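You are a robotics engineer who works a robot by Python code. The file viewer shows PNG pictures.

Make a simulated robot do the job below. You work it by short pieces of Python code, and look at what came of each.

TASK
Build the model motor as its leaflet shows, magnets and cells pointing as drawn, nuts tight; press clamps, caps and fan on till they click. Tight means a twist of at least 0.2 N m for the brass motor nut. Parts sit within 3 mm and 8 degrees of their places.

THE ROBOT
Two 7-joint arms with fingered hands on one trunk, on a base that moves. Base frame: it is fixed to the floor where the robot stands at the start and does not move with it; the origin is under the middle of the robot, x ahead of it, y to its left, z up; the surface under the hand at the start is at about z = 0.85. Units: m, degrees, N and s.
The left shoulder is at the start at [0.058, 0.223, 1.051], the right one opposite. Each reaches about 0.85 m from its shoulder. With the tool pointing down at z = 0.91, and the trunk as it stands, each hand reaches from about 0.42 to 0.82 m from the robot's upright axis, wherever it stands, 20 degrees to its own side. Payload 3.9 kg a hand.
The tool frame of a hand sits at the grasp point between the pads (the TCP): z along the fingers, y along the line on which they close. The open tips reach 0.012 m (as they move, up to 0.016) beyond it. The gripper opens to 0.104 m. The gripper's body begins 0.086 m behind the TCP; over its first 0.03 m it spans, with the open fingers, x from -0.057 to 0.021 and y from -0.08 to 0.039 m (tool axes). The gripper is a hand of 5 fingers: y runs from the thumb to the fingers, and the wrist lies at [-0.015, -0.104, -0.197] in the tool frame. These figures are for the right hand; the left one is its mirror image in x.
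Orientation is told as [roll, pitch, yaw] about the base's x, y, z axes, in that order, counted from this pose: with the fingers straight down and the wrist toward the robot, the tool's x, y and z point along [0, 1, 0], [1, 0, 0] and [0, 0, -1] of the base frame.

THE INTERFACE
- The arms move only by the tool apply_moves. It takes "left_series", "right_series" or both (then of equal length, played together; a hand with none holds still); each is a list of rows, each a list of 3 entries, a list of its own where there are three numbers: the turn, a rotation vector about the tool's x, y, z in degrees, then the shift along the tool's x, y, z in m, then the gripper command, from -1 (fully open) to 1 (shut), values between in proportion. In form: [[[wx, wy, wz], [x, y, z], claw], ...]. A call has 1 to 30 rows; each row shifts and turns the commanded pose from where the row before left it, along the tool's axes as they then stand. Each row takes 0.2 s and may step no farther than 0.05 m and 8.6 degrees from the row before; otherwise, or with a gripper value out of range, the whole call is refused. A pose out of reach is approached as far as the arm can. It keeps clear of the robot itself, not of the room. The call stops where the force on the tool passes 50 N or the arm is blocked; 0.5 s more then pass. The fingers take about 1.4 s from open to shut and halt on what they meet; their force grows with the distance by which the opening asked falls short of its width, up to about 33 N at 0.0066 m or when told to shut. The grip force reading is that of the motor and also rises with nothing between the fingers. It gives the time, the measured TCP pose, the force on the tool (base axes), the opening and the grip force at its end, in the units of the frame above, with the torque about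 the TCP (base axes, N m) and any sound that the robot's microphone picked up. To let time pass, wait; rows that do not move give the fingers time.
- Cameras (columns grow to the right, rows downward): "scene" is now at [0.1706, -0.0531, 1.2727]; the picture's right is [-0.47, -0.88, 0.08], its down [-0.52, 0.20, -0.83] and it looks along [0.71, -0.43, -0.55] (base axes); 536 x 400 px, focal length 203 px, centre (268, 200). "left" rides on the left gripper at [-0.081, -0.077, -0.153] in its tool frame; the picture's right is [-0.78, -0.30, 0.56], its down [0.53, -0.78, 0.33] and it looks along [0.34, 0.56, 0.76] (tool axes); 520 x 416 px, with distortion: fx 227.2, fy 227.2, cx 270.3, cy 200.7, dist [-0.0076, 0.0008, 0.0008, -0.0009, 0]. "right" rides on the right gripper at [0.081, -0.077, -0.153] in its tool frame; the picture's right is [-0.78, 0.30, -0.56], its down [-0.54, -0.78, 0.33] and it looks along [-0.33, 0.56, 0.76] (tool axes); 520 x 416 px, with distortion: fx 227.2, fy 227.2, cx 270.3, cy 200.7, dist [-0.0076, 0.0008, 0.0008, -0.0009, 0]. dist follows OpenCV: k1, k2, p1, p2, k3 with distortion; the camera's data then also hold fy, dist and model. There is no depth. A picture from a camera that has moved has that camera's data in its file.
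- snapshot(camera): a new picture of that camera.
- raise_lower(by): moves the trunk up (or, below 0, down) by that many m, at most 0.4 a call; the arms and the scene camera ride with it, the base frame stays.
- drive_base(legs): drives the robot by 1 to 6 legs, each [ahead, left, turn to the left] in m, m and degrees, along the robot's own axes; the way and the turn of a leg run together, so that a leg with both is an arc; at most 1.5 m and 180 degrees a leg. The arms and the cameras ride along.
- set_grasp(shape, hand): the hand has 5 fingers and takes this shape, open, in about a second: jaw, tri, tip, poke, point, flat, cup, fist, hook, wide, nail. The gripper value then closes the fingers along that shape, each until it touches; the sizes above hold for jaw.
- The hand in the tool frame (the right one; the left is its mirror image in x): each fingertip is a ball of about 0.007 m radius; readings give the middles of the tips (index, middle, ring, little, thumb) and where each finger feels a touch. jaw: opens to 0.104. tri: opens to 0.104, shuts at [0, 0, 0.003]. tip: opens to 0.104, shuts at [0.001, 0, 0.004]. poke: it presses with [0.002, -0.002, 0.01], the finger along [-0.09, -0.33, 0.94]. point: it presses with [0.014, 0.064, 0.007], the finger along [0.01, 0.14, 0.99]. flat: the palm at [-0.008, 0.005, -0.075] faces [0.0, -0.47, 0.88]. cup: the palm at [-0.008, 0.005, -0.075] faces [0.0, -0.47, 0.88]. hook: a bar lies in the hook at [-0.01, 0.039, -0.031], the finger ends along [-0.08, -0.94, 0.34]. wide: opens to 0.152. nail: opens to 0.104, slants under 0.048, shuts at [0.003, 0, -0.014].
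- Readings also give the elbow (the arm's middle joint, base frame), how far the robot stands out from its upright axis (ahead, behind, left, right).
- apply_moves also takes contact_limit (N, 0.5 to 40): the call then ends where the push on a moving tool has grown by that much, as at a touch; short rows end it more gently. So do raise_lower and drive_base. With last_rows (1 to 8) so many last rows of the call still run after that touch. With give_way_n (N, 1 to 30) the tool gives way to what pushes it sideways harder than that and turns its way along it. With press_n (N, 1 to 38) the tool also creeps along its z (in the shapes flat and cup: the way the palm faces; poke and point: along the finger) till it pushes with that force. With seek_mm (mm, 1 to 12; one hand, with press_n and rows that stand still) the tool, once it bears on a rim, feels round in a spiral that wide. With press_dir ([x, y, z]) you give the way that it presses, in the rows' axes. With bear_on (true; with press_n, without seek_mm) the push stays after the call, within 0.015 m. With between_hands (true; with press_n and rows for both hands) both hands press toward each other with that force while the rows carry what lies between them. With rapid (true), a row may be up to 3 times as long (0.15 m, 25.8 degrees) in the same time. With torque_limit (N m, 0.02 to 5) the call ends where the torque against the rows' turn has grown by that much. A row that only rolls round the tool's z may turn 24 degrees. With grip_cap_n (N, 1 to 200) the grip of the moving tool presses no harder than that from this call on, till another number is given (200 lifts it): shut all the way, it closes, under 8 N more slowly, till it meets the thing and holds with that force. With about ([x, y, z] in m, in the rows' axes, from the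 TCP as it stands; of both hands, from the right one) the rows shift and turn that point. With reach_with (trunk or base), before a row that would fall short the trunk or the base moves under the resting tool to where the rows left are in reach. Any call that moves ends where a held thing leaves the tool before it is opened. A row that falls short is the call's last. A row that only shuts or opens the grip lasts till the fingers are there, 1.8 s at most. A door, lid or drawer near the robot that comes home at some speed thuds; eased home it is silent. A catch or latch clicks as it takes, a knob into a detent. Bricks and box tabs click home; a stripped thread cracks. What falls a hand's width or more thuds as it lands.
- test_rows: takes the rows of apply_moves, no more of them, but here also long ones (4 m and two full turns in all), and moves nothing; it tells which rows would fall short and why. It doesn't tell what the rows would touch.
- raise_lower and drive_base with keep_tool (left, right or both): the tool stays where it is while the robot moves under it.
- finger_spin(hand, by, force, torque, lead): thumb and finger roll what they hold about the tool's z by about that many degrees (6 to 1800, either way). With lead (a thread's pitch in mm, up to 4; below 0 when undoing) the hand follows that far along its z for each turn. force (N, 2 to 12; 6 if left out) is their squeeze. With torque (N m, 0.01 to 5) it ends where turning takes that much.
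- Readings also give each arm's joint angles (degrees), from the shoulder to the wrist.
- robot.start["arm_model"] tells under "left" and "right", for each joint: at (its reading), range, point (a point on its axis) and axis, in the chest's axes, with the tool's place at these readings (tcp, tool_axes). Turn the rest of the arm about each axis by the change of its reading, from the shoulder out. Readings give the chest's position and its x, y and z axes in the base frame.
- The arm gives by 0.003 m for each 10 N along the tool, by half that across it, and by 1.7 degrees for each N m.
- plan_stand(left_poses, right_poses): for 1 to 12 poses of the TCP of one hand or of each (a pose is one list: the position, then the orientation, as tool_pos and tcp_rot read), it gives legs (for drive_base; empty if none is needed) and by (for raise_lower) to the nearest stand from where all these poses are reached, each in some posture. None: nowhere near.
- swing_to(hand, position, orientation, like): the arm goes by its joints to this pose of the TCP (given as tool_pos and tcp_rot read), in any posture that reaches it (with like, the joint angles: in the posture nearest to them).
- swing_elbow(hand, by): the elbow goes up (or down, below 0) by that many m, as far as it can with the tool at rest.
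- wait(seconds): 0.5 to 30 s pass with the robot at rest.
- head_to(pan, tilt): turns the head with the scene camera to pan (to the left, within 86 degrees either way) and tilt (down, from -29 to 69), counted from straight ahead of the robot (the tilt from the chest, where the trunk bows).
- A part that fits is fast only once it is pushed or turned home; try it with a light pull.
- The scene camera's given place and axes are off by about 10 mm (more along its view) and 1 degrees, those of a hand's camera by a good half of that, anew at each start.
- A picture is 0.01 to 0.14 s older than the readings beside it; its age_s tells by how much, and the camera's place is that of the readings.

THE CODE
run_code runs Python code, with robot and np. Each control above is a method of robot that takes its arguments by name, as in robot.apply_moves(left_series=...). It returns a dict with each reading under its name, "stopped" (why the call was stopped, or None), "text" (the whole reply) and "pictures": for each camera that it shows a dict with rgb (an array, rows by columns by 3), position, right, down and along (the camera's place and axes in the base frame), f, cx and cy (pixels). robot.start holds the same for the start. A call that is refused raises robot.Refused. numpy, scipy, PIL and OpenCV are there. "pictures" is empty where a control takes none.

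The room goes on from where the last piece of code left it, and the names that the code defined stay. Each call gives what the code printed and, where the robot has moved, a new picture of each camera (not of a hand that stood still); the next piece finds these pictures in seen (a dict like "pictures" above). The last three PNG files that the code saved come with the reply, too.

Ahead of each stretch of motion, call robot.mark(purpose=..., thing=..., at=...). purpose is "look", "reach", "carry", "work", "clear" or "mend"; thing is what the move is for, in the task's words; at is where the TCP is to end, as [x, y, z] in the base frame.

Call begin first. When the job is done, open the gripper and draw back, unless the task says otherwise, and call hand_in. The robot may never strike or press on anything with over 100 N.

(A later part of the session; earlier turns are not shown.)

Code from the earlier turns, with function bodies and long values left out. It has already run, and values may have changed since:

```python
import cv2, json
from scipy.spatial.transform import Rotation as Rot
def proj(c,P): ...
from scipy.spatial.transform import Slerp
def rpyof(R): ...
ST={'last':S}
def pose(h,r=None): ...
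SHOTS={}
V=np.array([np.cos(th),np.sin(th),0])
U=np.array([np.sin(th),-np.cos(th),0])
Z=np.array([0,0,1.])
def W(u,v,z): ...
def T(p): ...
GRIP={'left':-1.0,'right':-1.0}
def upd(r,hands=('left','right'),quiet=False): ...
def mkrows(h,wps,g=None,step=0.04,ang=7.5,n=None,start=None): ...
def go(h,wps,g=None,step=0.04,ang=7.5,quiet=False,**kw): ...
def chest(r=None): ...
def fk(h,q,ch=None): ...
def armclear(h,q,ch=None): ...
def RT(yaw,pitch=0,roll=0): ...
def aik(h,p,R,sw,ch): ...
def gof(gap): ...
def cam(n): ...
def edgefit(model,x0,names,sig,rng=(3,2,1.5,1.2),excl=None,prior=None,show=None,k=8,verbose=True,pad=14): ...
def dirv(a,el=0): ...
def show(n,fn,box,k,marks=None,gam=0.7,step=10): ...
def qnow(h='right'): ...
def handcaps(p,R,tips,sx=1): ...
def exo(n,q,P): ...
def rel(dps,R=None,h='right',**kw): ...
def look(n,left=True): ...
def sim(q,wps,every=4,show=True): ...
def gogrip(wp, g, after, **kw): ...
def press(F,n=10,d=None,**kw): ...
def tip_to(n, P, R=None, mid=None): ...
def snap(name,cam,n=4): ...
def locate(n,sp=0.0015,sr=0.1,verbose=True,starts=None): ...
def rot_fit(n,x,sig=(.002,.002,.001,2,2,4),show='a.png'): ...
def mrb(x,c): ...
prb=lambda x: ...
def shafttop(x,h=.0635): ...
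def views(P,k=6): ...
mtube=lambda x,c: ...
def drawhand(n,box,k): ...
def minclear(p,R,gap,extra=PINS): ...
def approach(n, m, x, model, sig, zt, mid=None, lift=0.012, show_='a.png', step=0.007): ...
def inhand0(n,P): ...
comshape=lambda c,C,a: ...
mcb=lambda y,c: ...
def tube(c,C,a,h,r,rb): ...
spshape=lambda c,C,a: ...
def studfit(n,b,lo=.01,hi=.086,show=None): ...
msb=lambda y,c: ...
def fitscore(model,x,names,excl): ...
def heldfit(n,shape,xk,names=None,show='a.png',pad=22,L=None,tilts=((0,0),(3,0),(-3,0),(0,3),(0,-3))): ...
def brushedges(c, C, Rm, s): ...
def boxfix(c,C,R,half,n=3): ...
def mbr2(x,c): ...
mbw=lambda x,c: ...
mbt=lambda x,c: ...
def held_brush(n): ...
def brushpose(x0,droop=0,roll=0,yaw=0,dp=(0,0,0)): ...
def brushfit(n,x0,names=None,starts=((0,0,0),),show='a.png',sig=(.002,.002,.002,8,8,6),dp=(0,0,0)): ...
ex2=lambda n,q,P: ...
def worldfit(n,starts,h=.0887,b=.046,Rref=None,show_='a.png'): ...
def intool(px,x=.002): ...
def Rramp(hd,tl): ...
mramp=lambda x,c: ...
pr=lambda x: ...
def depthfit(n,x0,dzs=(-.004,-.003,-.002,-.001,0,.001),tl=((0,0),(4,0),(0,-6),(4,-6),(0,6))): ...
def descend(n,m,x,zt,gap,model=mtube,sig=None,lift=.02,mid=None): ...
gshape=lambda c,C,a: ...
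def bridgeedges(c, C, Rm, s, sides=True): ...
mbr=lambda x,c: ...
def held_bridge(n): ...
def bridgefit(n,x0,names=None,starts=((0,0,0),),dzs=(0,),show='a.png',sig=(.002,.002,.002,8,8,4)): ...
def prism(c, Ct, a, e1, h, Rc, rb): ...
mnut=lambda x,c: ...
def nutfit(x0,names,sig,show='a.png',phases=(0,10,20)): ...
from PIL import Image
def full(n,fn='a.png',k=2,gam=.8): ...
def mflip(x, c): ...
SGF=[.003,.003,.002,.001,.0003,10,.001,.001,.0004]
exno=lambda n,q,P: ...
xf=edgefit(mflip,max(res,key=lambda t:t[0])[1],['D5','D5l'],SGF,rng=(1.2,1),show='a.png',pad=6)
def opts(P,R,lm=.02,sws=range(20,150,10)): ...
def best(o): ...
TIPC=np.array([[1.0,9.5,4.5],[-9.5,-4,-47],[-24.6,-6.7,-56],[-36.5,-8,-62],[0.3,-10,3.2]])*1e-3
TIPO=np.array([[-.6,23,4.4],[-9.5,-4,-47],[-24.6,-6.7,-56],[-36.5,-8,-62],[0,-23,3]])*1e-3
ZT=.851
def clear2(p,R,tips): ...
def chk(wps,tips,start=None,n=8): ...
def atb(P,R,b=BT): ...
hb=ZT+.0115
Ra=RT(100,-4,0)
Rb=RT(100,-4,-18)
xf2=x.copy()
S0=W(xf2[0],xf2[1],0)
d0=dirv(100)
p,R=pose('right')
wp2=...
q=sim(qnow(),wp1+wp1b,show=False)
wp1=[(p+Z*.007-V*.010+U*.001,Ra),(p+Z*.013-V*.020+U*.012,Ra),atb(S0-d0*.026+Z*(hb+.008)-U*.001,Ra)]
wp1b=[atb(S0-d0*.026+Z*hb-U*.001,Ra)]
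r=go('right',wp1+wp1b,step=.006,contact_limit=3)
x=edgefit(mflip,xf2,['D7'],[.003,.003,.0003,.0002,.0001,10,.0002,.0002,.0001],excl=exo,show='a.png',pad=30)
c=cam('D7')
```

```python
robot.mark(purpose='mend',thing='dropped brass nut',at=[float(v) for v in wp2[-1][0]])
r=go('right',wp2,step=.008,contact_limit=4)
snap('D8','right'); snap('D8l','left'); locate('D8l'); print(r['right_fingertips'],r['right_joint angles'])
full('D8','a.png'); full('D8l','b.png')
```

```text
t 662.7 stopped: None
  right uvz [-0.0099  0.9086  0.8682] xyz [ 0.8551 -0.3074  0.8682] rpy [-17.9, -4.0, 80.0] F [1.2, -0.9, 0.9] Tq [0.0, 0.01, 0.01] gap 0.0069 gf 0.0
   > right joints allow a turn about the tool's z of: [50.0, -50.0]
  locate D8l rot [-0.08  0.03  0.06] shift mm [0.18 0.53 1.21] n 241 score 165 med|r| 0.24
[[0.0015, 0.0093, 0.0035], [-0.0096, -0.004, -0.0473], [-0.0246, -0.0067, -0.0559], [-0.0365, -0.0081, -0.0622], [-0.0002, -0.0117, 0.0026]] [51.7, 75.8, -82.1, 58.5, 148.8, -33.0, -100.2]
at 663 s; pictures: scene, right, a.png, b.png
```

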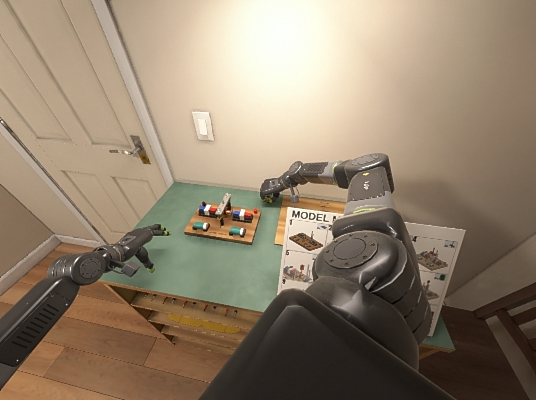

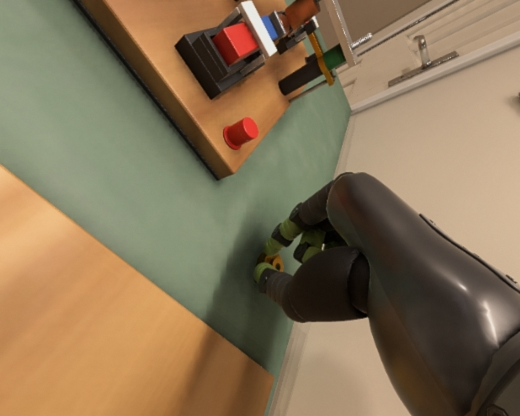

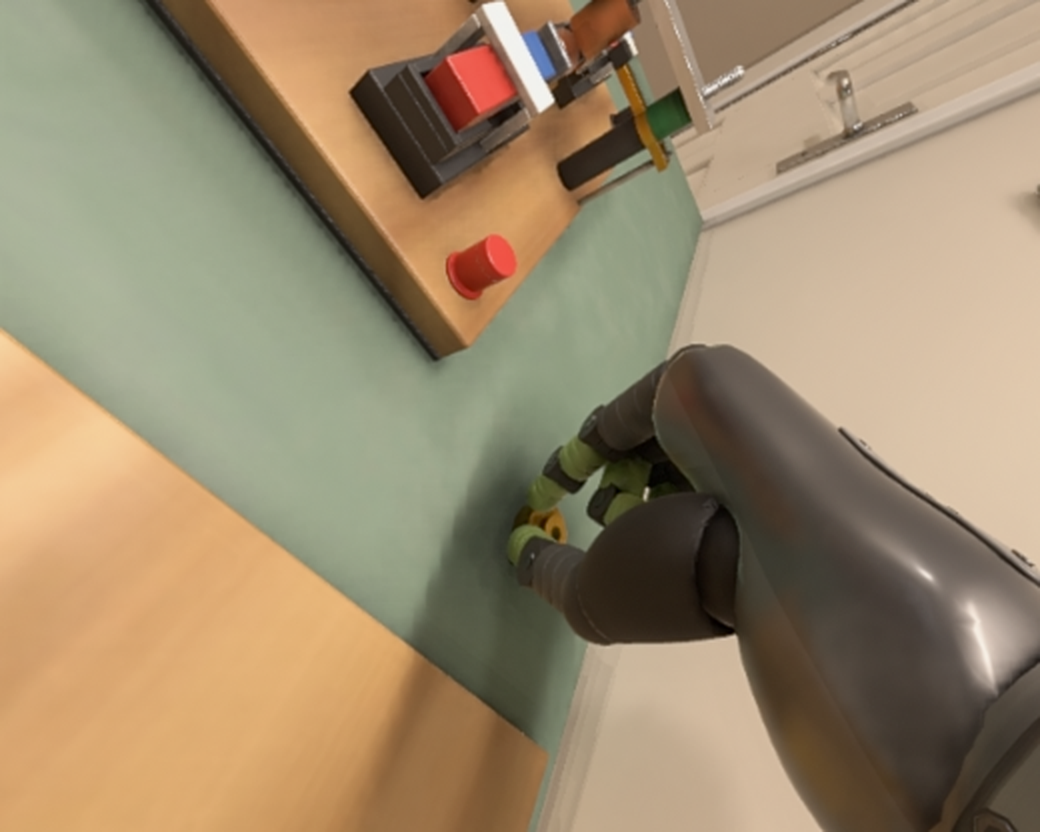

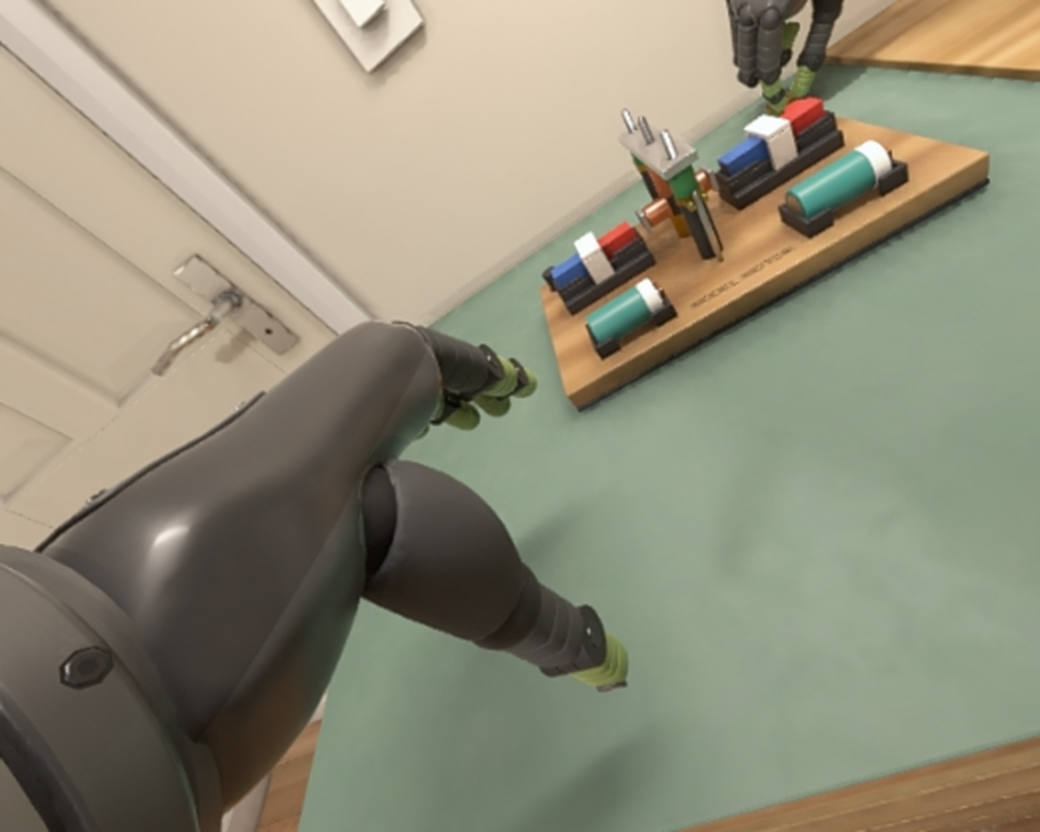

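```python
p,R=pose('right'); S1=W(-.012,.925,0)
Rh=RT(96,-3,-24); wph=[(p-d0*.004+Z*.004,R),(p-d0*.008+Z*.02,R),atb(S1-d0*.022+Z*(ZT+.048),Rh)]
q=sim(qnow(),wph,show=False); chk(wph,TIPO,None,4)
robot.mark(purpose='mend',thing='dropped brass nut',at=[float(v) for v in wph[-1][0]])
r=gogrip(wph,gof(.040),1) if False else None
rows=mkrows('right',wph,None,.015,6)
for i in range(2,len(rows)): rows[i][2]=gof(.040)
GRIP['right']=gof(.040); r=upd(robot.apply_moves(right_series=rows),('right',)); print(len(rows),r['right_joint angles'])
snap('D9','right'); full('D9','b.png')
res=[]; SG9=[.004,.004,.0005,.0002,.0001,10,.0002,.0002,.0001]
for ph in (0,10,20):
  for du,dv in ((0,0),(.002,0),(-.002,0),(0,.002),(0,-.002)):
    x=xf2.copy(); x[:2]=(-.012+du,.925+dv); x[2]=.8592; x[5]=ph; x=edgefit(mflip,x,['D9'],SG9,excl=exo,verbose=False); res.append((fitscore(mflip,x,['D9'],exo),x))
res.sort(key=lambda t:-t[0]); print([(round(s),round(x[5]%30,1)) for s,x in res])
x9=edgefit(mflip,res[0][1],['D9'],SG9,excl=exo,rng=(1.2,1),show='a.png',pad=10)
```

```text
err 0.0000 min leaf 43 wall 61 margin 17 end [ 58  83 -88  74 133 -20 -82] sw 67
     [-0.009  0.903  0.878] {}
     [-0.009  0.901  0.892] {}
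     [-0.008  0.902  0.9  ] {}
     [-0.008  0.902  0.903] {}
t 664.2 stopped: None
  right uvz [-0.0085  0.9023  0.9007] xyz [ 0.8487 -0.3066  0.9007] rpy [-24.3, -3.0, 75.8] F [0.2, -0.6, -0.2] Tq [0.02, 0.0, -0.01] gap 0.0378 gf 0.0
   > right joints allow a turn about the tool's z of: [10.0, -130.0]
5 [57.1, 83.4, -86.6, 74.7, 131.4, -19.5, -81.6]
[(86, np.float64(5.5)), (86, np.float64(6.3)), (86, np.float64(4.5)), (86, np.float64(6.2)), (86, np.float64(5.7)), (86, np.float64(4.7)), (86, np.float64(6.3)), (86, np.float64(5.2)), (86, np.float64(5.5)), (86, np.float64(5.8)), (86, np.float64(8.6)), (86, np.float64(5.5)), (86, np.float64(10.1)), (85, np.float64(8.6)), (85, np.float64(23.3))]
fit [-0.0122  0.9238  0.859   0.0082  0.0136  6.286   0.0072  0.0042  0.003 ] +- [0.0006 0.001  0.0009 0.0002 0.0001 4.1475 0.0002 0.0002 0.0001] n [106]
at 664 s; pictures: scene, right, b.png, a.png
```

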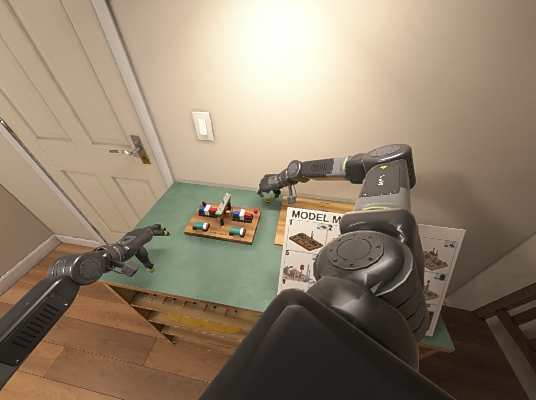

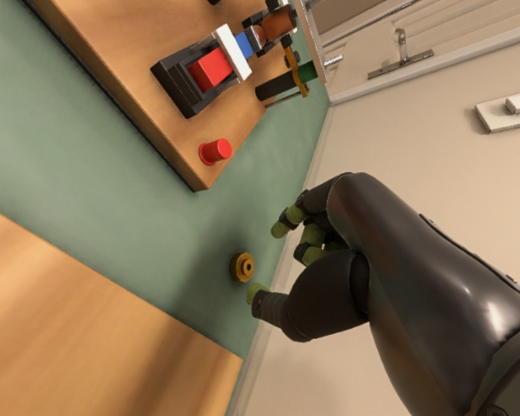

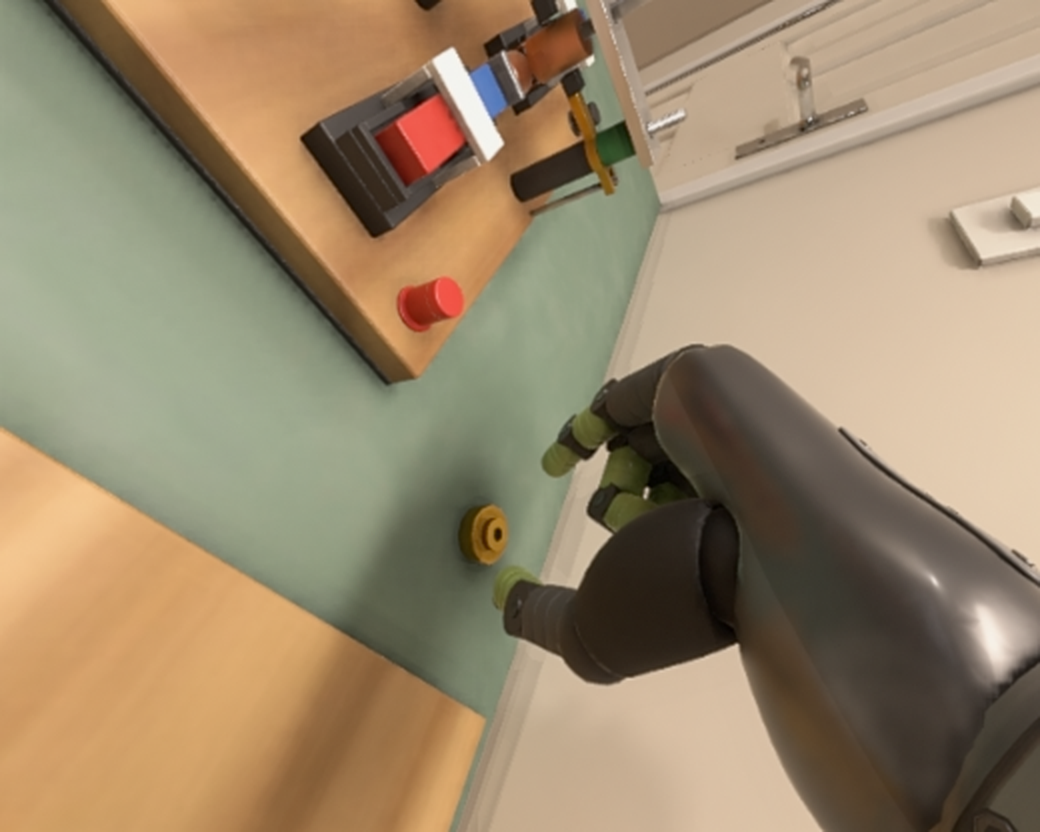

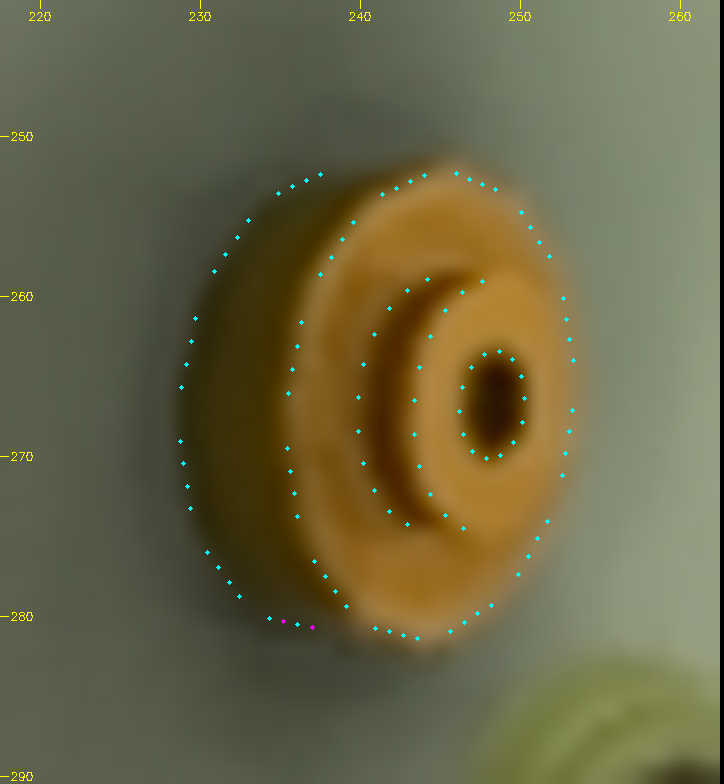

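```python
S1=W(x9[0],x9[1],0); Rp=RT(110,-2,-50); BT=np.array([.0008,-.0005,.0037])
wpk=atb(S1+Z*(ZT+.008),Rp,BT); hov=atb(S1+Z*(ZT+.036)-dirv(110)*.012,Rp,BT)
print(clear2(*wpk,TIPO),clear2(*hov,TIPO))
for sw in (45,50,55,60):
    qs=[q for q in aik('right',*hov,sw,chest()) if q[5]>0 and q[2]<0 and q[4]>0]
    for q in qs:
        print(sw,q.round(),'leaf %.0f'%(1e3*armclear('right',q)))
        q0=qnow(); tr=[fk('right',q0+(q-q0)*t) for t in np.linspace(0,1,7)]
        print('   z',[round(T(f[0])[2],3) for f in tr],'dev',[round(1e3*np.linalg.norm(f[0]-tr[0][0]-(tr[-1][0]-tr[0][0])*t)) for f,t in zip(tr,np.linspace(0,1,7))],'leaf',[round(1e3*armclear('right',q0+(q-q0)*t)) for t in np.linspace(0,1,7)])
        if sw==50: qh=q
qp=sim(qh,[wpk],show=False)
for yq in (5,20,35):
    Rq=RT(yq,-2,54); S2=W(-.04,.92,0); Rm=Slerp([0,1],Rot.from_matrix([Rp,Rq]))(.5).as_matrix()
    tw=[(wpk[0]+Z*.010,Rp),atb((S1+S2)/2+Z*(ZT+.034),Rm,BT),atb(S2+Z*(ZT+.022),Rq,BT),atb(S2+Z*(ZT+.013),Rq,BT)]
    print('yaw',yq); sim(qp,tw,every=4); chk(tw,TIPO*[1,.82,1],wpk,8)
```

```text
{'table': (4, 13), 'board': (17, 14), 'peg3': (9, 17)} {}
45 [  94.   80. -145.   78.   75.   22.  -39.] leaf 65
   z [np.float64(0.904), np.float64(0.892), np.float64(0.887), np.float64(0.886), np.float64(0.888), np.float64(0.89), np.float64(0.89)] dev [0, 19, 30, 33, 29, 18, 0] leaf [62, 63, 65, 65, 65, 65, 65]
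50 [  81.   82. -128.   78.   68.   19.  -36.] leaf 60
   z [np.float64(0.904), np.float64(0.895), np.float64(0.891), np.float64(0.891), np.float64(0.892), np.float64(0.892), np.float64(0.89)] dev [0, 21, 33, 38, 34, 21, 0] leaf [62, 63, 64, 63, 62, 61, 60]
55 [  58.   84. -102.   78.   60.   16.  -31.] leaf 52
   z [np.float64(0.904), np.float64(0.896), np.float64(0.893), np.float64(0.893), np.float64(0.894), np.float64(0.894), np.float64(0.89)] dev [0, 22, 36, 41, 36, 23, 0] leaf [62, 62, 61, 60, 57, 55, 52]
60 [ 32.  83. -71.  78.  49.  13. -24.] leaf 43
   z [np.float64(0.904), np.float64(0.895), np.float64(0.893), np.float64(0.893), np.float64(0.895), np.float64(0.894), np.float64(0.89)] dev [0, 22, 36, 41, 36, 23, 0] leaf [62, 60, 57, 55, 51, 47, 43]
   err 0.0000 min leaf 56 wall 82 margin 18 end [  76   76 -129   70   72   25  -35] sw 43
yaw 5
   [-0.012  0.921  0.872] yaw  109 [  78   78 -130   71   70   23  -33] sw 45 leaf 59 wall 81
   [-0.016  0.922  0.878] yaw   95 [  79   77 -131   70   72   25  -11] sw 45 leaf 62 wall 60
   [-0.021  0.922  0.884] yaw   76 [  79   77 -131   69   77   27    8] sw 44 leaf 63 wall 41
   [-0.025  0.922  0.888] yaw   54 [  79   77 -131   68   83   27   27] sw 43 leaf 62 wall 30
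   [-0.029  0.921  0.883] yaw   32 [  76   75 -131   66   90   28   44] sw 41 leaf 57 wall 27
   [-0.034  0.921  0.878] yaw   15 [  73   74 -130   65   97   28   62] sw 39 leaf 51 wall 27
   [-0.037  0.921  0.866] yaw    5 [  69   71 -129   63  102   29   76] sw 37 leaf 42 wall 22
   err 0.0002 min leaf 42 wall 22 margin 16 end [  69   71 -129   63  102   29   76] sw 37
     [-0.014  0.922  0.874] {'table': (15, 13)}
     [-0.017  0.922  0.879] {'table': (15, 13)}
     [-0.021  0.922  0.884] {'table': (18, 13)}
     [-0.025  0.922  0.888] {}
     [-0.029  0.922  0.884] {'table': (18, 13)}
     [-0.032  0.921  0.879] {'table': (16, 13)}
     [-0.035  0.921  0.876] {'table': (14, 11), 'board': (17, 16)}
     [-0.037  0.921  0.866] {'table': (-2, 11), 'board': (0, 16)}
yaw 20
   [-0.015  0.922  0.877] yaw  100 [  82   77 -134   69   65   24  -10] sw 44 leaf 65 wall 63
   [-0.02   0.922  0.883] yaw   84 [  86   75 -139   65   62   27   20] sw 41 leaf 70 wall 41
   [-0.025  0.922  0.888] yaw   64 [  87   73 -144   61   62   31   46] sw 37 leaf 70 wall 25
   [-0.029  0.922  0.883] yaw   45 [  82   69 -146   55   68   37   69] sw 30 leaf 60 wall 17
   [-0.034  0.922  0.878] yaw   29 [  77   66 -146   50   73   41   91] sw 24 leaf 46 wall 19
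   [-0.037  0.922  0.866] yaw   20 [  70   63 -145   45   78   44  107] sw 19 leaf 28 wall 19
   err 0.0002 min leaf 28 wall 17 margin 1 end [  70   63 -145   45   78   44  107] sw 19
     [-0.014  0.922  0.874] {'table': (15, 13)}
     [-0.017  0.922  0.879] {'table': (17, 13)}
     [-0.021  0.922  0.884] {'table': (20, 13)}
     [-0.025  0.922  0.888] {}
     [-0.029  0.922  0.884] {'wall': (11, 16), 'table': (19, 13)}
     [-0.033  0.922  0.879] {'wall': (5, 16), 'table': (17, 13)}
     [-0.036  0.922  0.876] {'table': (14, 11), 'wall': (6, 16), 'board': (18, 16)}
     [-0.037  0.922  0.866] {'table': (-2, 11), 'wall': (7, 16), 'board': (1, 16)}
yaw 35
   [-0.014  0.922  0.875] yaw  104 [  83   77 -134   69   62   23  -12] sw 44 leaf 66 wall 68
   [-0.019  0.922  0.882] yaw   91 [  90   73 -146   63   53   29   25] sw 39 leaf 76 wall 43
   [-0.025  0.922  0.888] yaw   74 [  88   70 -147   54   48   37   57] sw 33 leaf 70 wall 23
   [-0.029  0.922  0.884] yaw   57 [  77   64 -147   40   53   49   83] sw 23 leaf 46 wall 10
   [-0.034  0.922  0.878] yaw   43 [  61   56 -145   20   61   61  111] sw 11 leaf -5 wall 6
   [-0.037  0.922  0.866] yaw   35 [  59   55 -147   22   70   64  122] sw 7 leaf -14 wall 26
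   err 0.0233 min leaf -34 wall 5 margin 0 end [  59   55 -147   22   70   64  122] sw 7
     [-0.014  0.922  0.874] {'table': (15, 13)}
     [-0.017  0.922  0.879] {'table': (18, 13)}
     [-0.021  0.922  0.884] {}
     [-0.025  0.923  0.888] {'wall': (17, 16)}
     [-0.029  0.922  0.884] {'wall': (0, 16)}
     [-0.033  0.922  0.879] {'wall': (-10, 16), 'table': (18, 13)}
     [-0.036  0.922  0.876] {'table': (14, 11), 'wall': (-13, 16)}
     [-0.037  0.922  0.866] {'table': (-2, 11), 'wall': (-12, 16), 'board': (9, 16)}
at 664 s; pictures: none, as the robot has not moved
```

```python
for yq,u2,v2 in ((0,-.045,.915),(-8,-.045,.92),(-15,-.04,.925)):
    Rq=RT(yq,-2,51); S2=W(u2,v2,0); Rm=Slerp([0,1],Rot.from_matrix([Rp,Rq]))(.5).as_matrix()
    tw=[(wpk[0]+Z*.010,Rp),atb((S1+S2)/2+Z*(ZT+.030),Rm,BT),atb(S2+Z*(ZT+.020),Rq,BT),atb(S2+Z*(ZT+.013),Rq,BT)]
    print('yaw',yq,rpyof(Rm).round()); sim(qp,tw,every=7); chk(tw,TIPO*[1,.82,1],wpk,5)
# model capsules over the left camera's view of the hand
c=cam('D8l'); cr=cam('D8'); caps=handcaps(cr['p'],cr['R'],SHOTS['D8']['tips']); k=10; box=(350,0,430,70)
im=show('D8l',None,box,k).copy()
for A,B,r in caps[:15]:
    for X in (A,B):
        q=proj(c,X)[0]; rr=r*c['f']/((X-c['position'])@c['along']); cv2.circle(im,(int((q[0]-box[0]+.5)*k),int((q[1]-box[1]+.5)*k)),int(rr*k),(0,255,255),1)
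Image.fromarray(im).save('a.png')
```

```text
yaw 0 [  1. -29.  35.]
   [-0.016  0.921  0.875] yaw   99 [  78   78 -129   71   75   25  -21] sw 45 leaf 59 wall 66
   [-0.025  0.92   0.883] yaw   63 [  76   78 -127   71   91   26    5] sw 46 leaf 57 wall 39
   [-0.034  0.917  0.879] yaw   24 [  72   76 -124   71  110   25   28] sw 45 leaf 51 wall 36
   [-0.042  0.915  0.866] yaw    0 [  67   74 -121   71  124   24   49] sw 45 leaf 43 wall 29
   err 0.0002 min leaf 43 wall 29 margin 17 end [  67   74 -121   71  124   24   49] sw 45
     [-0.016  0.921  0.875] {'table': (14, 13)}
     [-0.024  0.92   0.882] {'table': (15, 13)}
     [-0.031  0.918  0.881] {'table': (14, 13)}
     [-0.039  0.916  0.875] {'table': (14, 13)}
     [-0.042  0.915  0.866] {'table': (1, 11), 'board': (5, 16)}
yaw -8 [  1. -32.  31.]
   [-0.017  0.922  0.876] yaw   94 [  76   78 -128   71   81   26  -21] sw 45 leaf 56 wall 62
   [-0.026  0.922  0.883] yaw   57 [  72   78 -124   73  104   28   -4] sw 46 leaf 52 wall 39
   [-0.034  0.921  0.879] yaw   16 [  69   76 -120   74  128   29   13] sw 47 leaf 45 wall 37
   [-0.042  0.92   0.866] yaw   -8 [  65   74 -117   74  147   28   30] sw 48 leaf 38 wall 28
   err 0.0002 min leaf 38 wall 28 margin 17 end [  65   74 -117   74  147   28   30] sw 48
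     [-0.016  0.922  0.875] {'table': (13, 13)}
     [-0.024  0.922  0.882] {'table': (14, 13)}
     [-0.031  0.921  0.881] {'table': (13, 13)}
     [-0.039  0.92   0.875] {'table': (14, 13)}
     [-0.042  0.92   0.866] {'table': (1, 11), 'board': (5, 16)}
yaw -15 [  1. -34.  27.]
   [-0.016  0.922  0.876] yaw   94 [  74   78 -127   72   85   27  -24] sw 45 leaf 54 wall 62
   [-0.023  0.924  0.883] yaw   54 [  70   78 -122   74  112   31  -10] sw 46 leaf 48 wall 40
   [-0.031  0.924  0.878] yaw   10 [  67   76 -118   77  139   34    5] sw 48 leaf 40 wall 34
   [-0.037  0.925  0.866] yaw  -15 [  64   73 -115   77  160   34   21] sw 50 leaf 35 wall 27
   err 0.0002 min leaf 35 wall 27 margin 4 end [  64   73 -115   77  160   34   21] sw 50
     [-0.015  0.922  0.875] {'table': (13, 13)}
     [-0.022  0.923  0.882] {'table': (13, 13)}
     [-0.028  0.924  0.881] {'table': (13, 13)}
     [-0.034  0.924  0.875] {'table': (14, 13)}
     [-0.037  0.925  0.866] {'table': (1, 11), 'board': (5, 16)}
at 664 s; pictures: a.png
```

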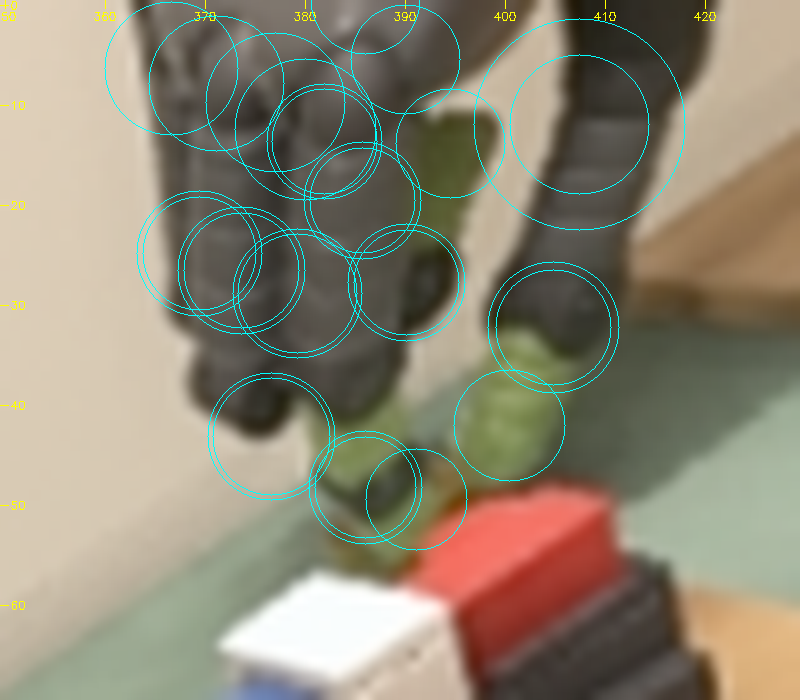

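```python
q0=qnow()
cl=[clear2(*fk('right',q0+(qh-q0)*t)[:2],TIPO) for t in np.linspace(0,1,7)]; print(cl)
assert all(min([v[0] for v in c.values()] or [99])>8 for c in cl)
robot.mark(purpose='mend',thing='dropped brass nut',at=[float(v) for v in hov[0]])
r=upd(robot.swing_to(hand='right',position=[float(v) for v in hov[0]],orientation=[float(v) for v in rpyof(hov[1])],like=[float(v) for v in qh]),('right',)); print(r['right_joint angles'],r['right_fingertips'])
snap('D10','right'); full('D10','b.png')
x10=edgefit(mflip,x9,['D10'],[.003,.003,.001,.0001,.0001,4,.0001,.0001,.0001],excl=exo,show='a.png',pad=10)
```

```text
[{}, {}, {}, {}, {}, {}, {}]
t 666.4 stopped: None
  right uvz [-0.0082  0.9094  0.8909] xyz [ 0.8552 -0.3093  0.8909] rpy [-50.0, -2.0, 89.6] F [0.5, -0.2, -0.1] Tq [-0.02, 0.01, -0.03] gap 0.0381 gf 0.1
[74.3, 83.4, -119.6, 78.6, 66.9, 17.3, -36.1] [[-0.0001, 0.027, 0.0036], [-0.0096, -0.004, -0.0473], [-0.0246, -0.0067, -0.0559], [-0.0365, -0.0081, -0.0622], [0.0, -0.0281, 0.0033]]
fit [-0.0137  0.9225  0.8601  0.0082  0.0136  6.3862  0.0072  0.0043  0.003 ] +- [0.0015 0.0018 0.0008 0.0002 0.0002 5.6093 0.0002 0.0002 0.0002] n [102]
at 666 s; pictures: scene, right, b.png, a.png
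```

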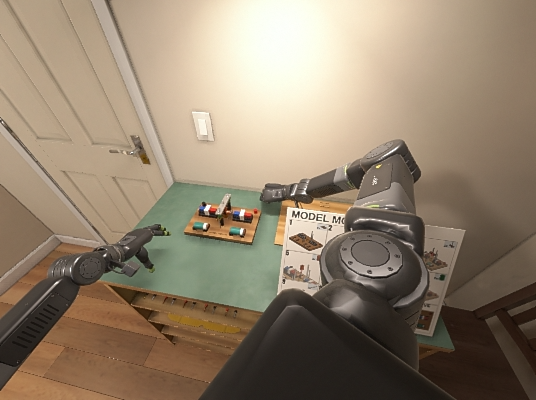

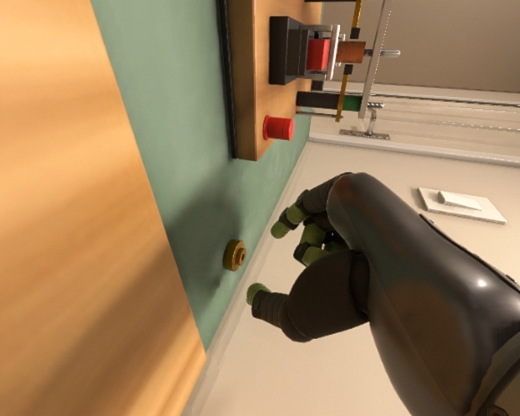

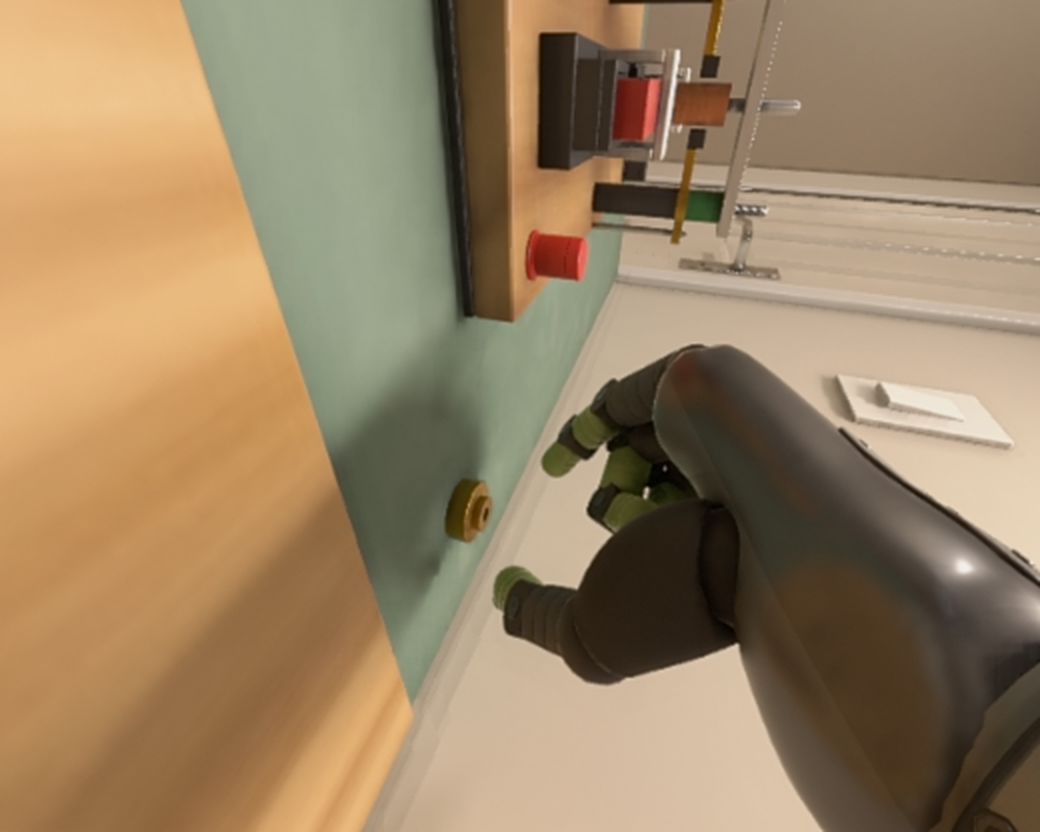

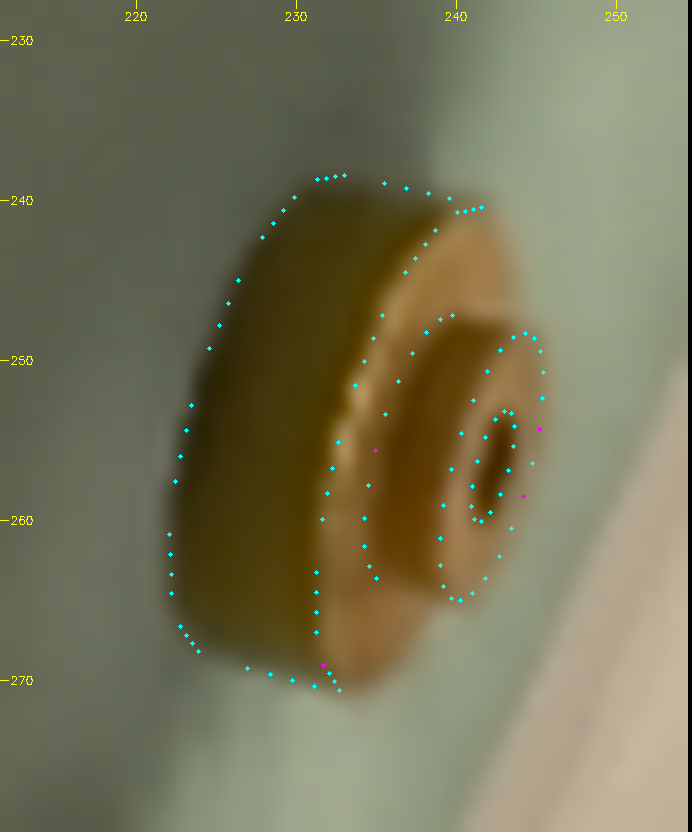

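```python
try:
    locate('D9'); locate('D10')
except Exception as e: print(e)
x10=edgefit(mflip,x10,['D9','D10'],[.003,.003,.001,.0001,.0001,4,.0001,.0001,.0001],excl=exo,show='a.png',pad=10)
R=pose('right')[1]; BT=np.array([.0010,-.0003,.0036])
p1=tip_to('D10',W(x10[0],x10[1],x10[2]),mid=BT); print(T(p1),T(wpk[0]))
```

```text
locate D9 rot [0.04 0.   0.1 ] shift mm [-1.59  0.77  0.21] n 118 score 69 med|r| 0.33
  locate D10 rot [-0.02 -0.03  0.02] shift mm [-0.12  2.   -0.74] n 65 score 45 med|r| 0.27
fit [-0.0137  0.9243  0.8594  0.0082  0.0135  5.8553  0.0072  0.0043  0.003 ] +- [0.0002 0.0002 0.0002 0.0001 0.0001 3.4059 0.0001 0.0001 0.0001] n [107, 103]
[-0.0131  0.9203  0.8632] [-0.0118  0.9215  0.862 ]
at 666 s; pictures: a.png
```

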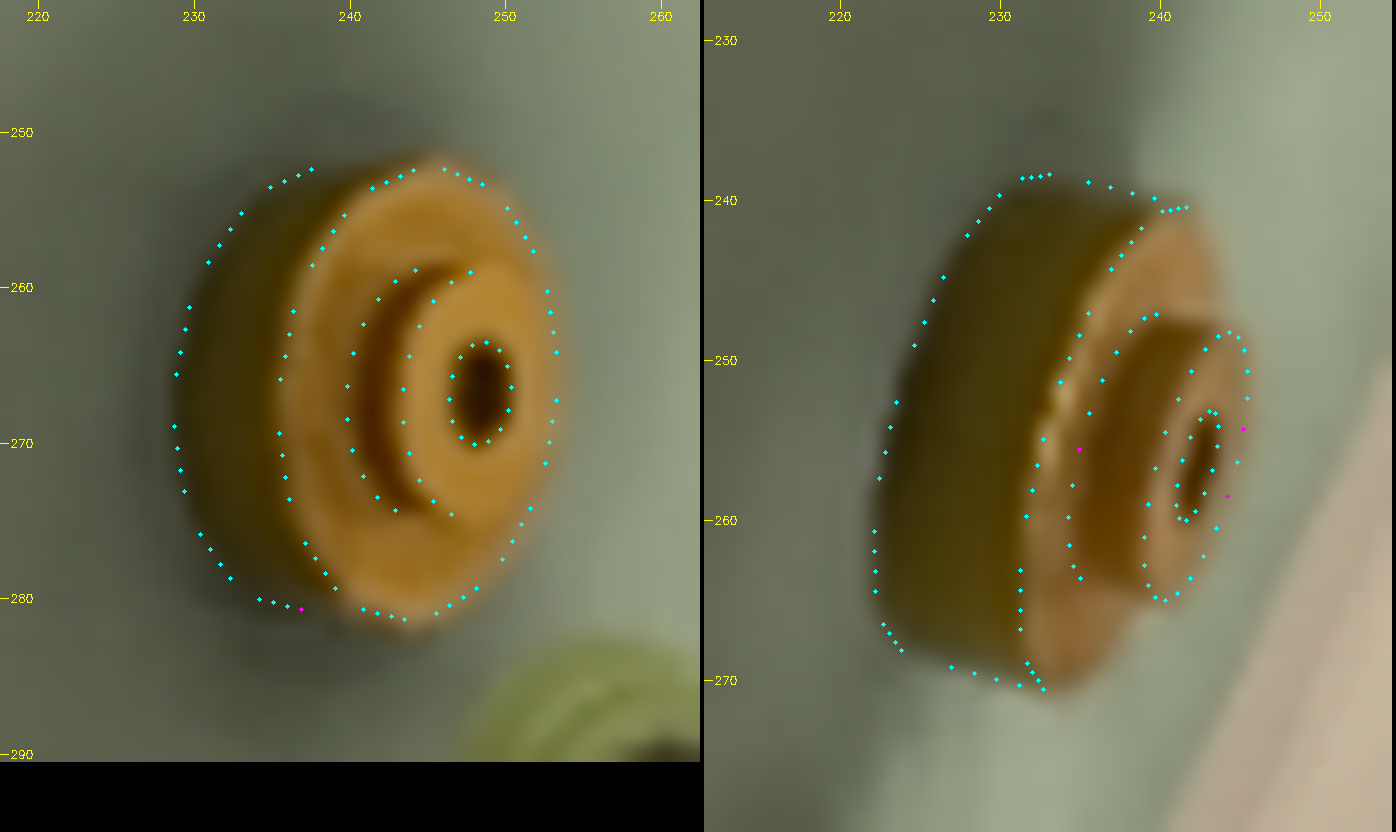

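```python
robot.mark(purpose='mend',thing='dropped brass nut',at=[float(v) for v in p1])
go('right',[(p1+Z*.010,R)],g=gof(.034),step=.006)
r=go('right',[(p1-Z*.003,R)],step=.002,contact_limit=1.8); print(r['right_fingertips'])
snap('D11','right'); locate('D11'); full('D11','b.png')
x11=edgefit(mflip,x10,['D11'],[.001,.001,.001,.0001,.0001,4,.0001,.0001,.0001],excl=exo,show='a.png',pad=25); c=cam('D11')
for i in (0,4): print('tip',i,(1e3*(T(c['p']+c['R']@np.array(r['right_fingertips'][i]))-x11[:3])).round(1))
```

```text
t 667.8 stopped: None
  right uvz [-0.0128  0.9223  0.874 ] xyz [ 0.8689 -0.3095  0.874 ] rpy [-50.0, -2.0, 89.5] F [-0.2, -0.4, -0.6] Tq [-0.01, 0.02, 0.0] gap 0.0323 gf 0.0
   > right joints allow a turn about the tool's z of: [360.0, -30.0]
t 670.2 stopped: stopped in row 9 (right hand): the force on the tool changed by as much as was asked; the commanded pose now lies on the row's line, as far along as the tool got
  right uvz [-0.013   0.918   0.8616] xyz [ 0.865  -0.3078  0.8616] rpy [-50.1, -1.9, 89.4] F [-0.6, -0.1, 0.0] Tq [-0.08, 0.0, -0.04] gap 0.0329 gf 0.1
   > right_touch: [-, -, -, -, [0.0028, -0.0279, 0.0122]]
   > right joints allow a turn about the tool's z of: [360.0, -220.0]
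   > stopped in row 9 (right hand): the force on the tool changed by as much as was asked; the commanded pose now lies on the row's line, as far along as the tool got
[[-0.0001, 0.0248, 0.0037], [-0.0096, -0.004, -0.0473], [-0.0246, -0.0067, -0.0559], [-0.0365, -0.0081, -0.0622], [-0.0009, -0.0248, 0.0033]]
  locate D11 rot [-0.02  0.02  0.02] shift mm [ 0.7   2.22 -0.41] n 63 score 45 med|r| 0.17
fit [-0.0132  0.9249  0.8593  0.0083  0.0135  5.64    0.0071  0.0043  0.003 ] +- [0.0011 0.0013 0.0004 0.0002 0.0002 6.8561 0.0002 0.0001 0.0002] n [93]
tip 0 [-23.5 -10.4   0.4]
tip 4 [23.1  6.6 -0.3]
at 670 s; pictures: scene, right, b.png, a.png
```

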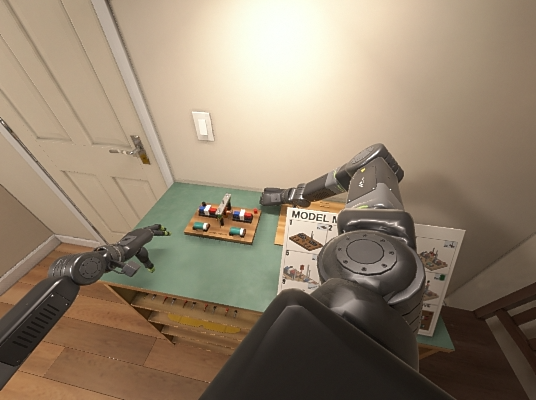

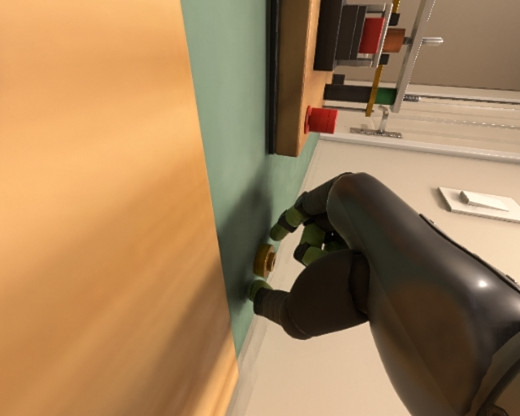

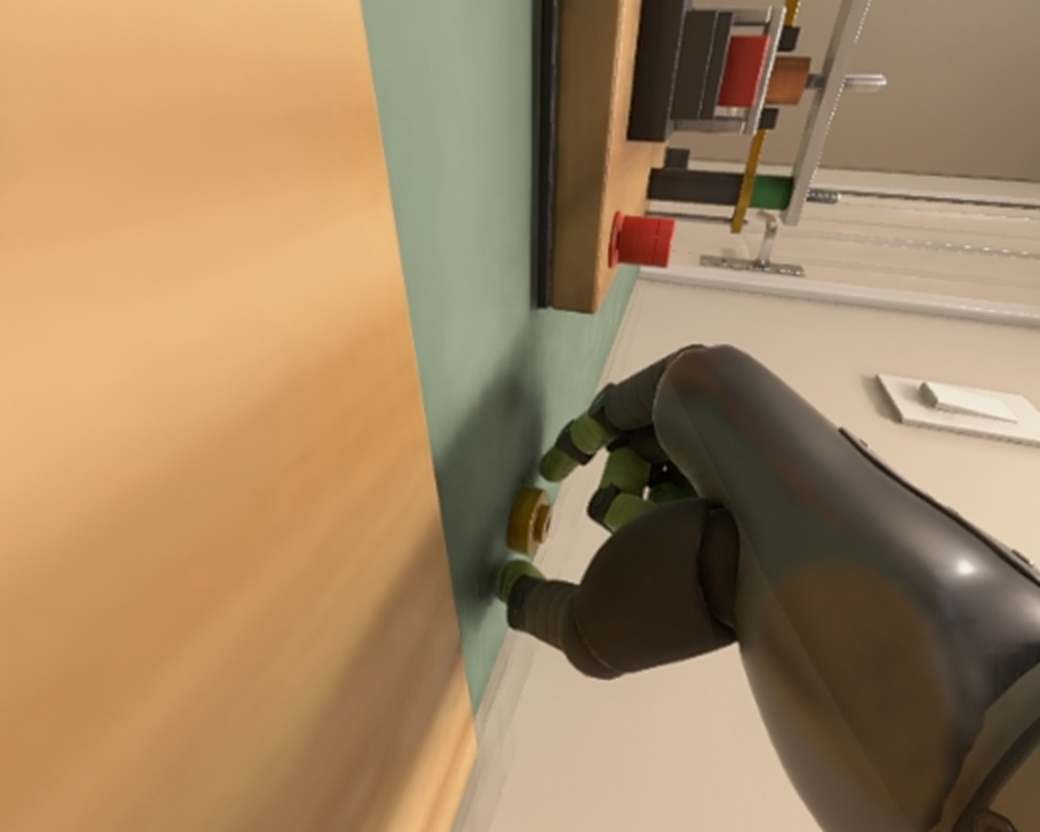

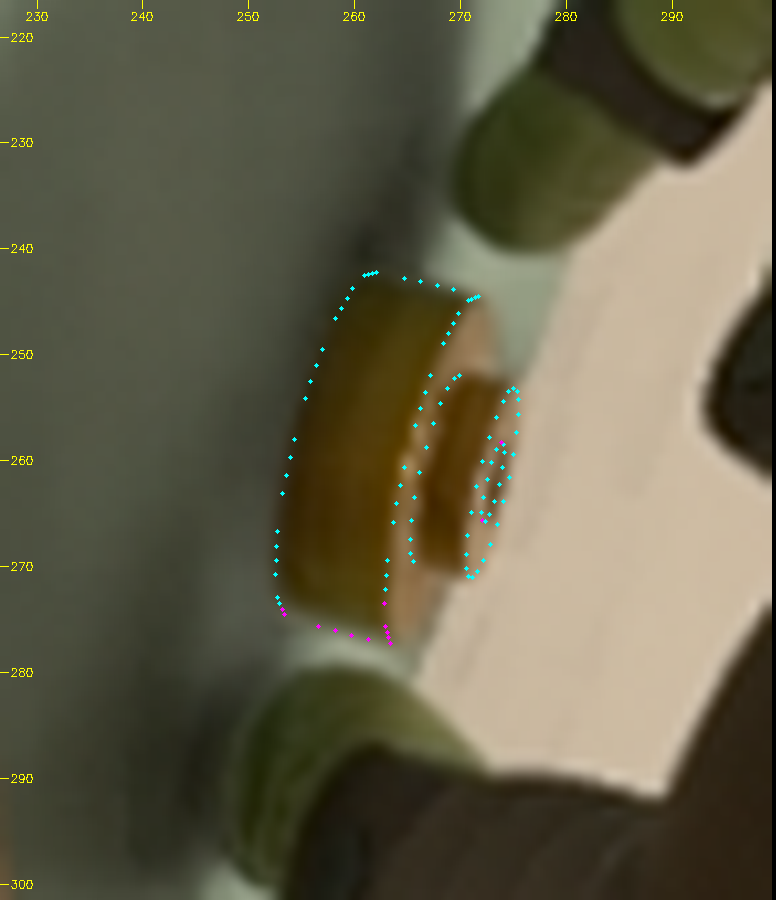

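```python
c=cam('D11'); p,R=pose('right')
Rn=Rot.from_rotvec(dirv(110)*np.radians(-0.9)).as_matrix()@R
print('index lowers by',1e3*((R-Rn)@np.array([0,.025,0]))[2])
rel(dirv(110)*.002+Z*.0005,Rn,step=.002)
GRIP['right']=1; r=press(1.5,10,grip_cap_n=3); print(r['right_fingertips'])
def normals(r=None):
    r=r or ST['last']; R=pose('right',r)[1]
    for i,t in enumerate(r.get('right_touch') or []):
        if t is not None:
            d=np.array(t)-np.array(r['right_fingertips'][i]); print('  finger',i,'touch-tip tool',(1e3*d).round(1),'uvz',(1e3*T(R@d)).round(1))
normals()
snap('D12','right'); locate('D12'); c=cam('D12')
x12=edgefit(mflip,x11,['D12'],[.001,.001,.001,.0001,.0001,4,.0001,.0001,.0001],excl=exo,show='a.png',pad=25)
for i in (0,4): print('tip',i,(1e3*(T(c['p']+c['R']@np.array(r['right_fingertips'][i]))-x12[:3])).round(1))
```

```text
index lowers by 0.3925669077375435
t 671.0 stopped: None
  right uvz [-0.0138  0.9205  0.8616] xyz [ 0.8676 -0.3079  0.8616] rpy [-49.7, -1.0, 89.7] F [-0.2, 0.1, 1.5] Tq [-0.07, -0.01, -0.01] gap 0.0299 gf 0.0
   > right_touch: [-, -, -, -, [0.0039, -0.0294, 0.0126]]
   > right joints allow a turn about the tool's z of: [360.0, -30.0]
t 674.0 stopped: None
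  right uvz [-0.013   0.9208  0.8607] xyz [ 0.8676 -0.3088  0.8607] rpy [-49.8, -1.1, 89.7] F [1.0, -0.7, 2.3] Tq [-0.03, 0.01, 0.0] gap 0.0221 gf 3.0
   > left_mean force: [0.04, -0.02, 0.13]
   > right_mean force: [0.29, -0.28, 1.47]
   > right_touch: [[0.0006, 0.0131, 0.0032], -, -, -, [0.0003, -0.015, 0.0044]]
   > right joints allow a turn about the tool's z of: [360.0, -30.0]
[[-0.0002, 0.0183, 0.0042], [-0.0072, -0.0047, -0.0534], [-0.0248, -0.0062, -0.0595], [-0.037, -0.0068, -0.066], [0.0002, -0.0194, 0.0039]]
  finger 0 touch-tip tool [ 0.8 -5.2 -1. ] uvz [ 5.3  0.6 -0.1]
  finger 4 touch-tip tool [0.1 4.4 0.5] uvz [-4.2 -1.2 -0.3]
  locate D12 rot [0.01 0.01 0.02] shift mm [-0.28  0.91  0.25] n 59 score 41 med|r| 0.17
fit [-0.0136  0.9247  0.8591  0.0083  0.0135  5.7725  0.0071  0.0043  0.0031] +- [0.0012 0.0013 0.0004 0.0002 0.0002 6.5491 0.0002 0.0001 0.0002] n [75]
tip 0 [-18.   -6.1  -0.4]
tip 4 [17.5  6.4 -1.2]
at 674 s; pictures: scene, right, a.png
```

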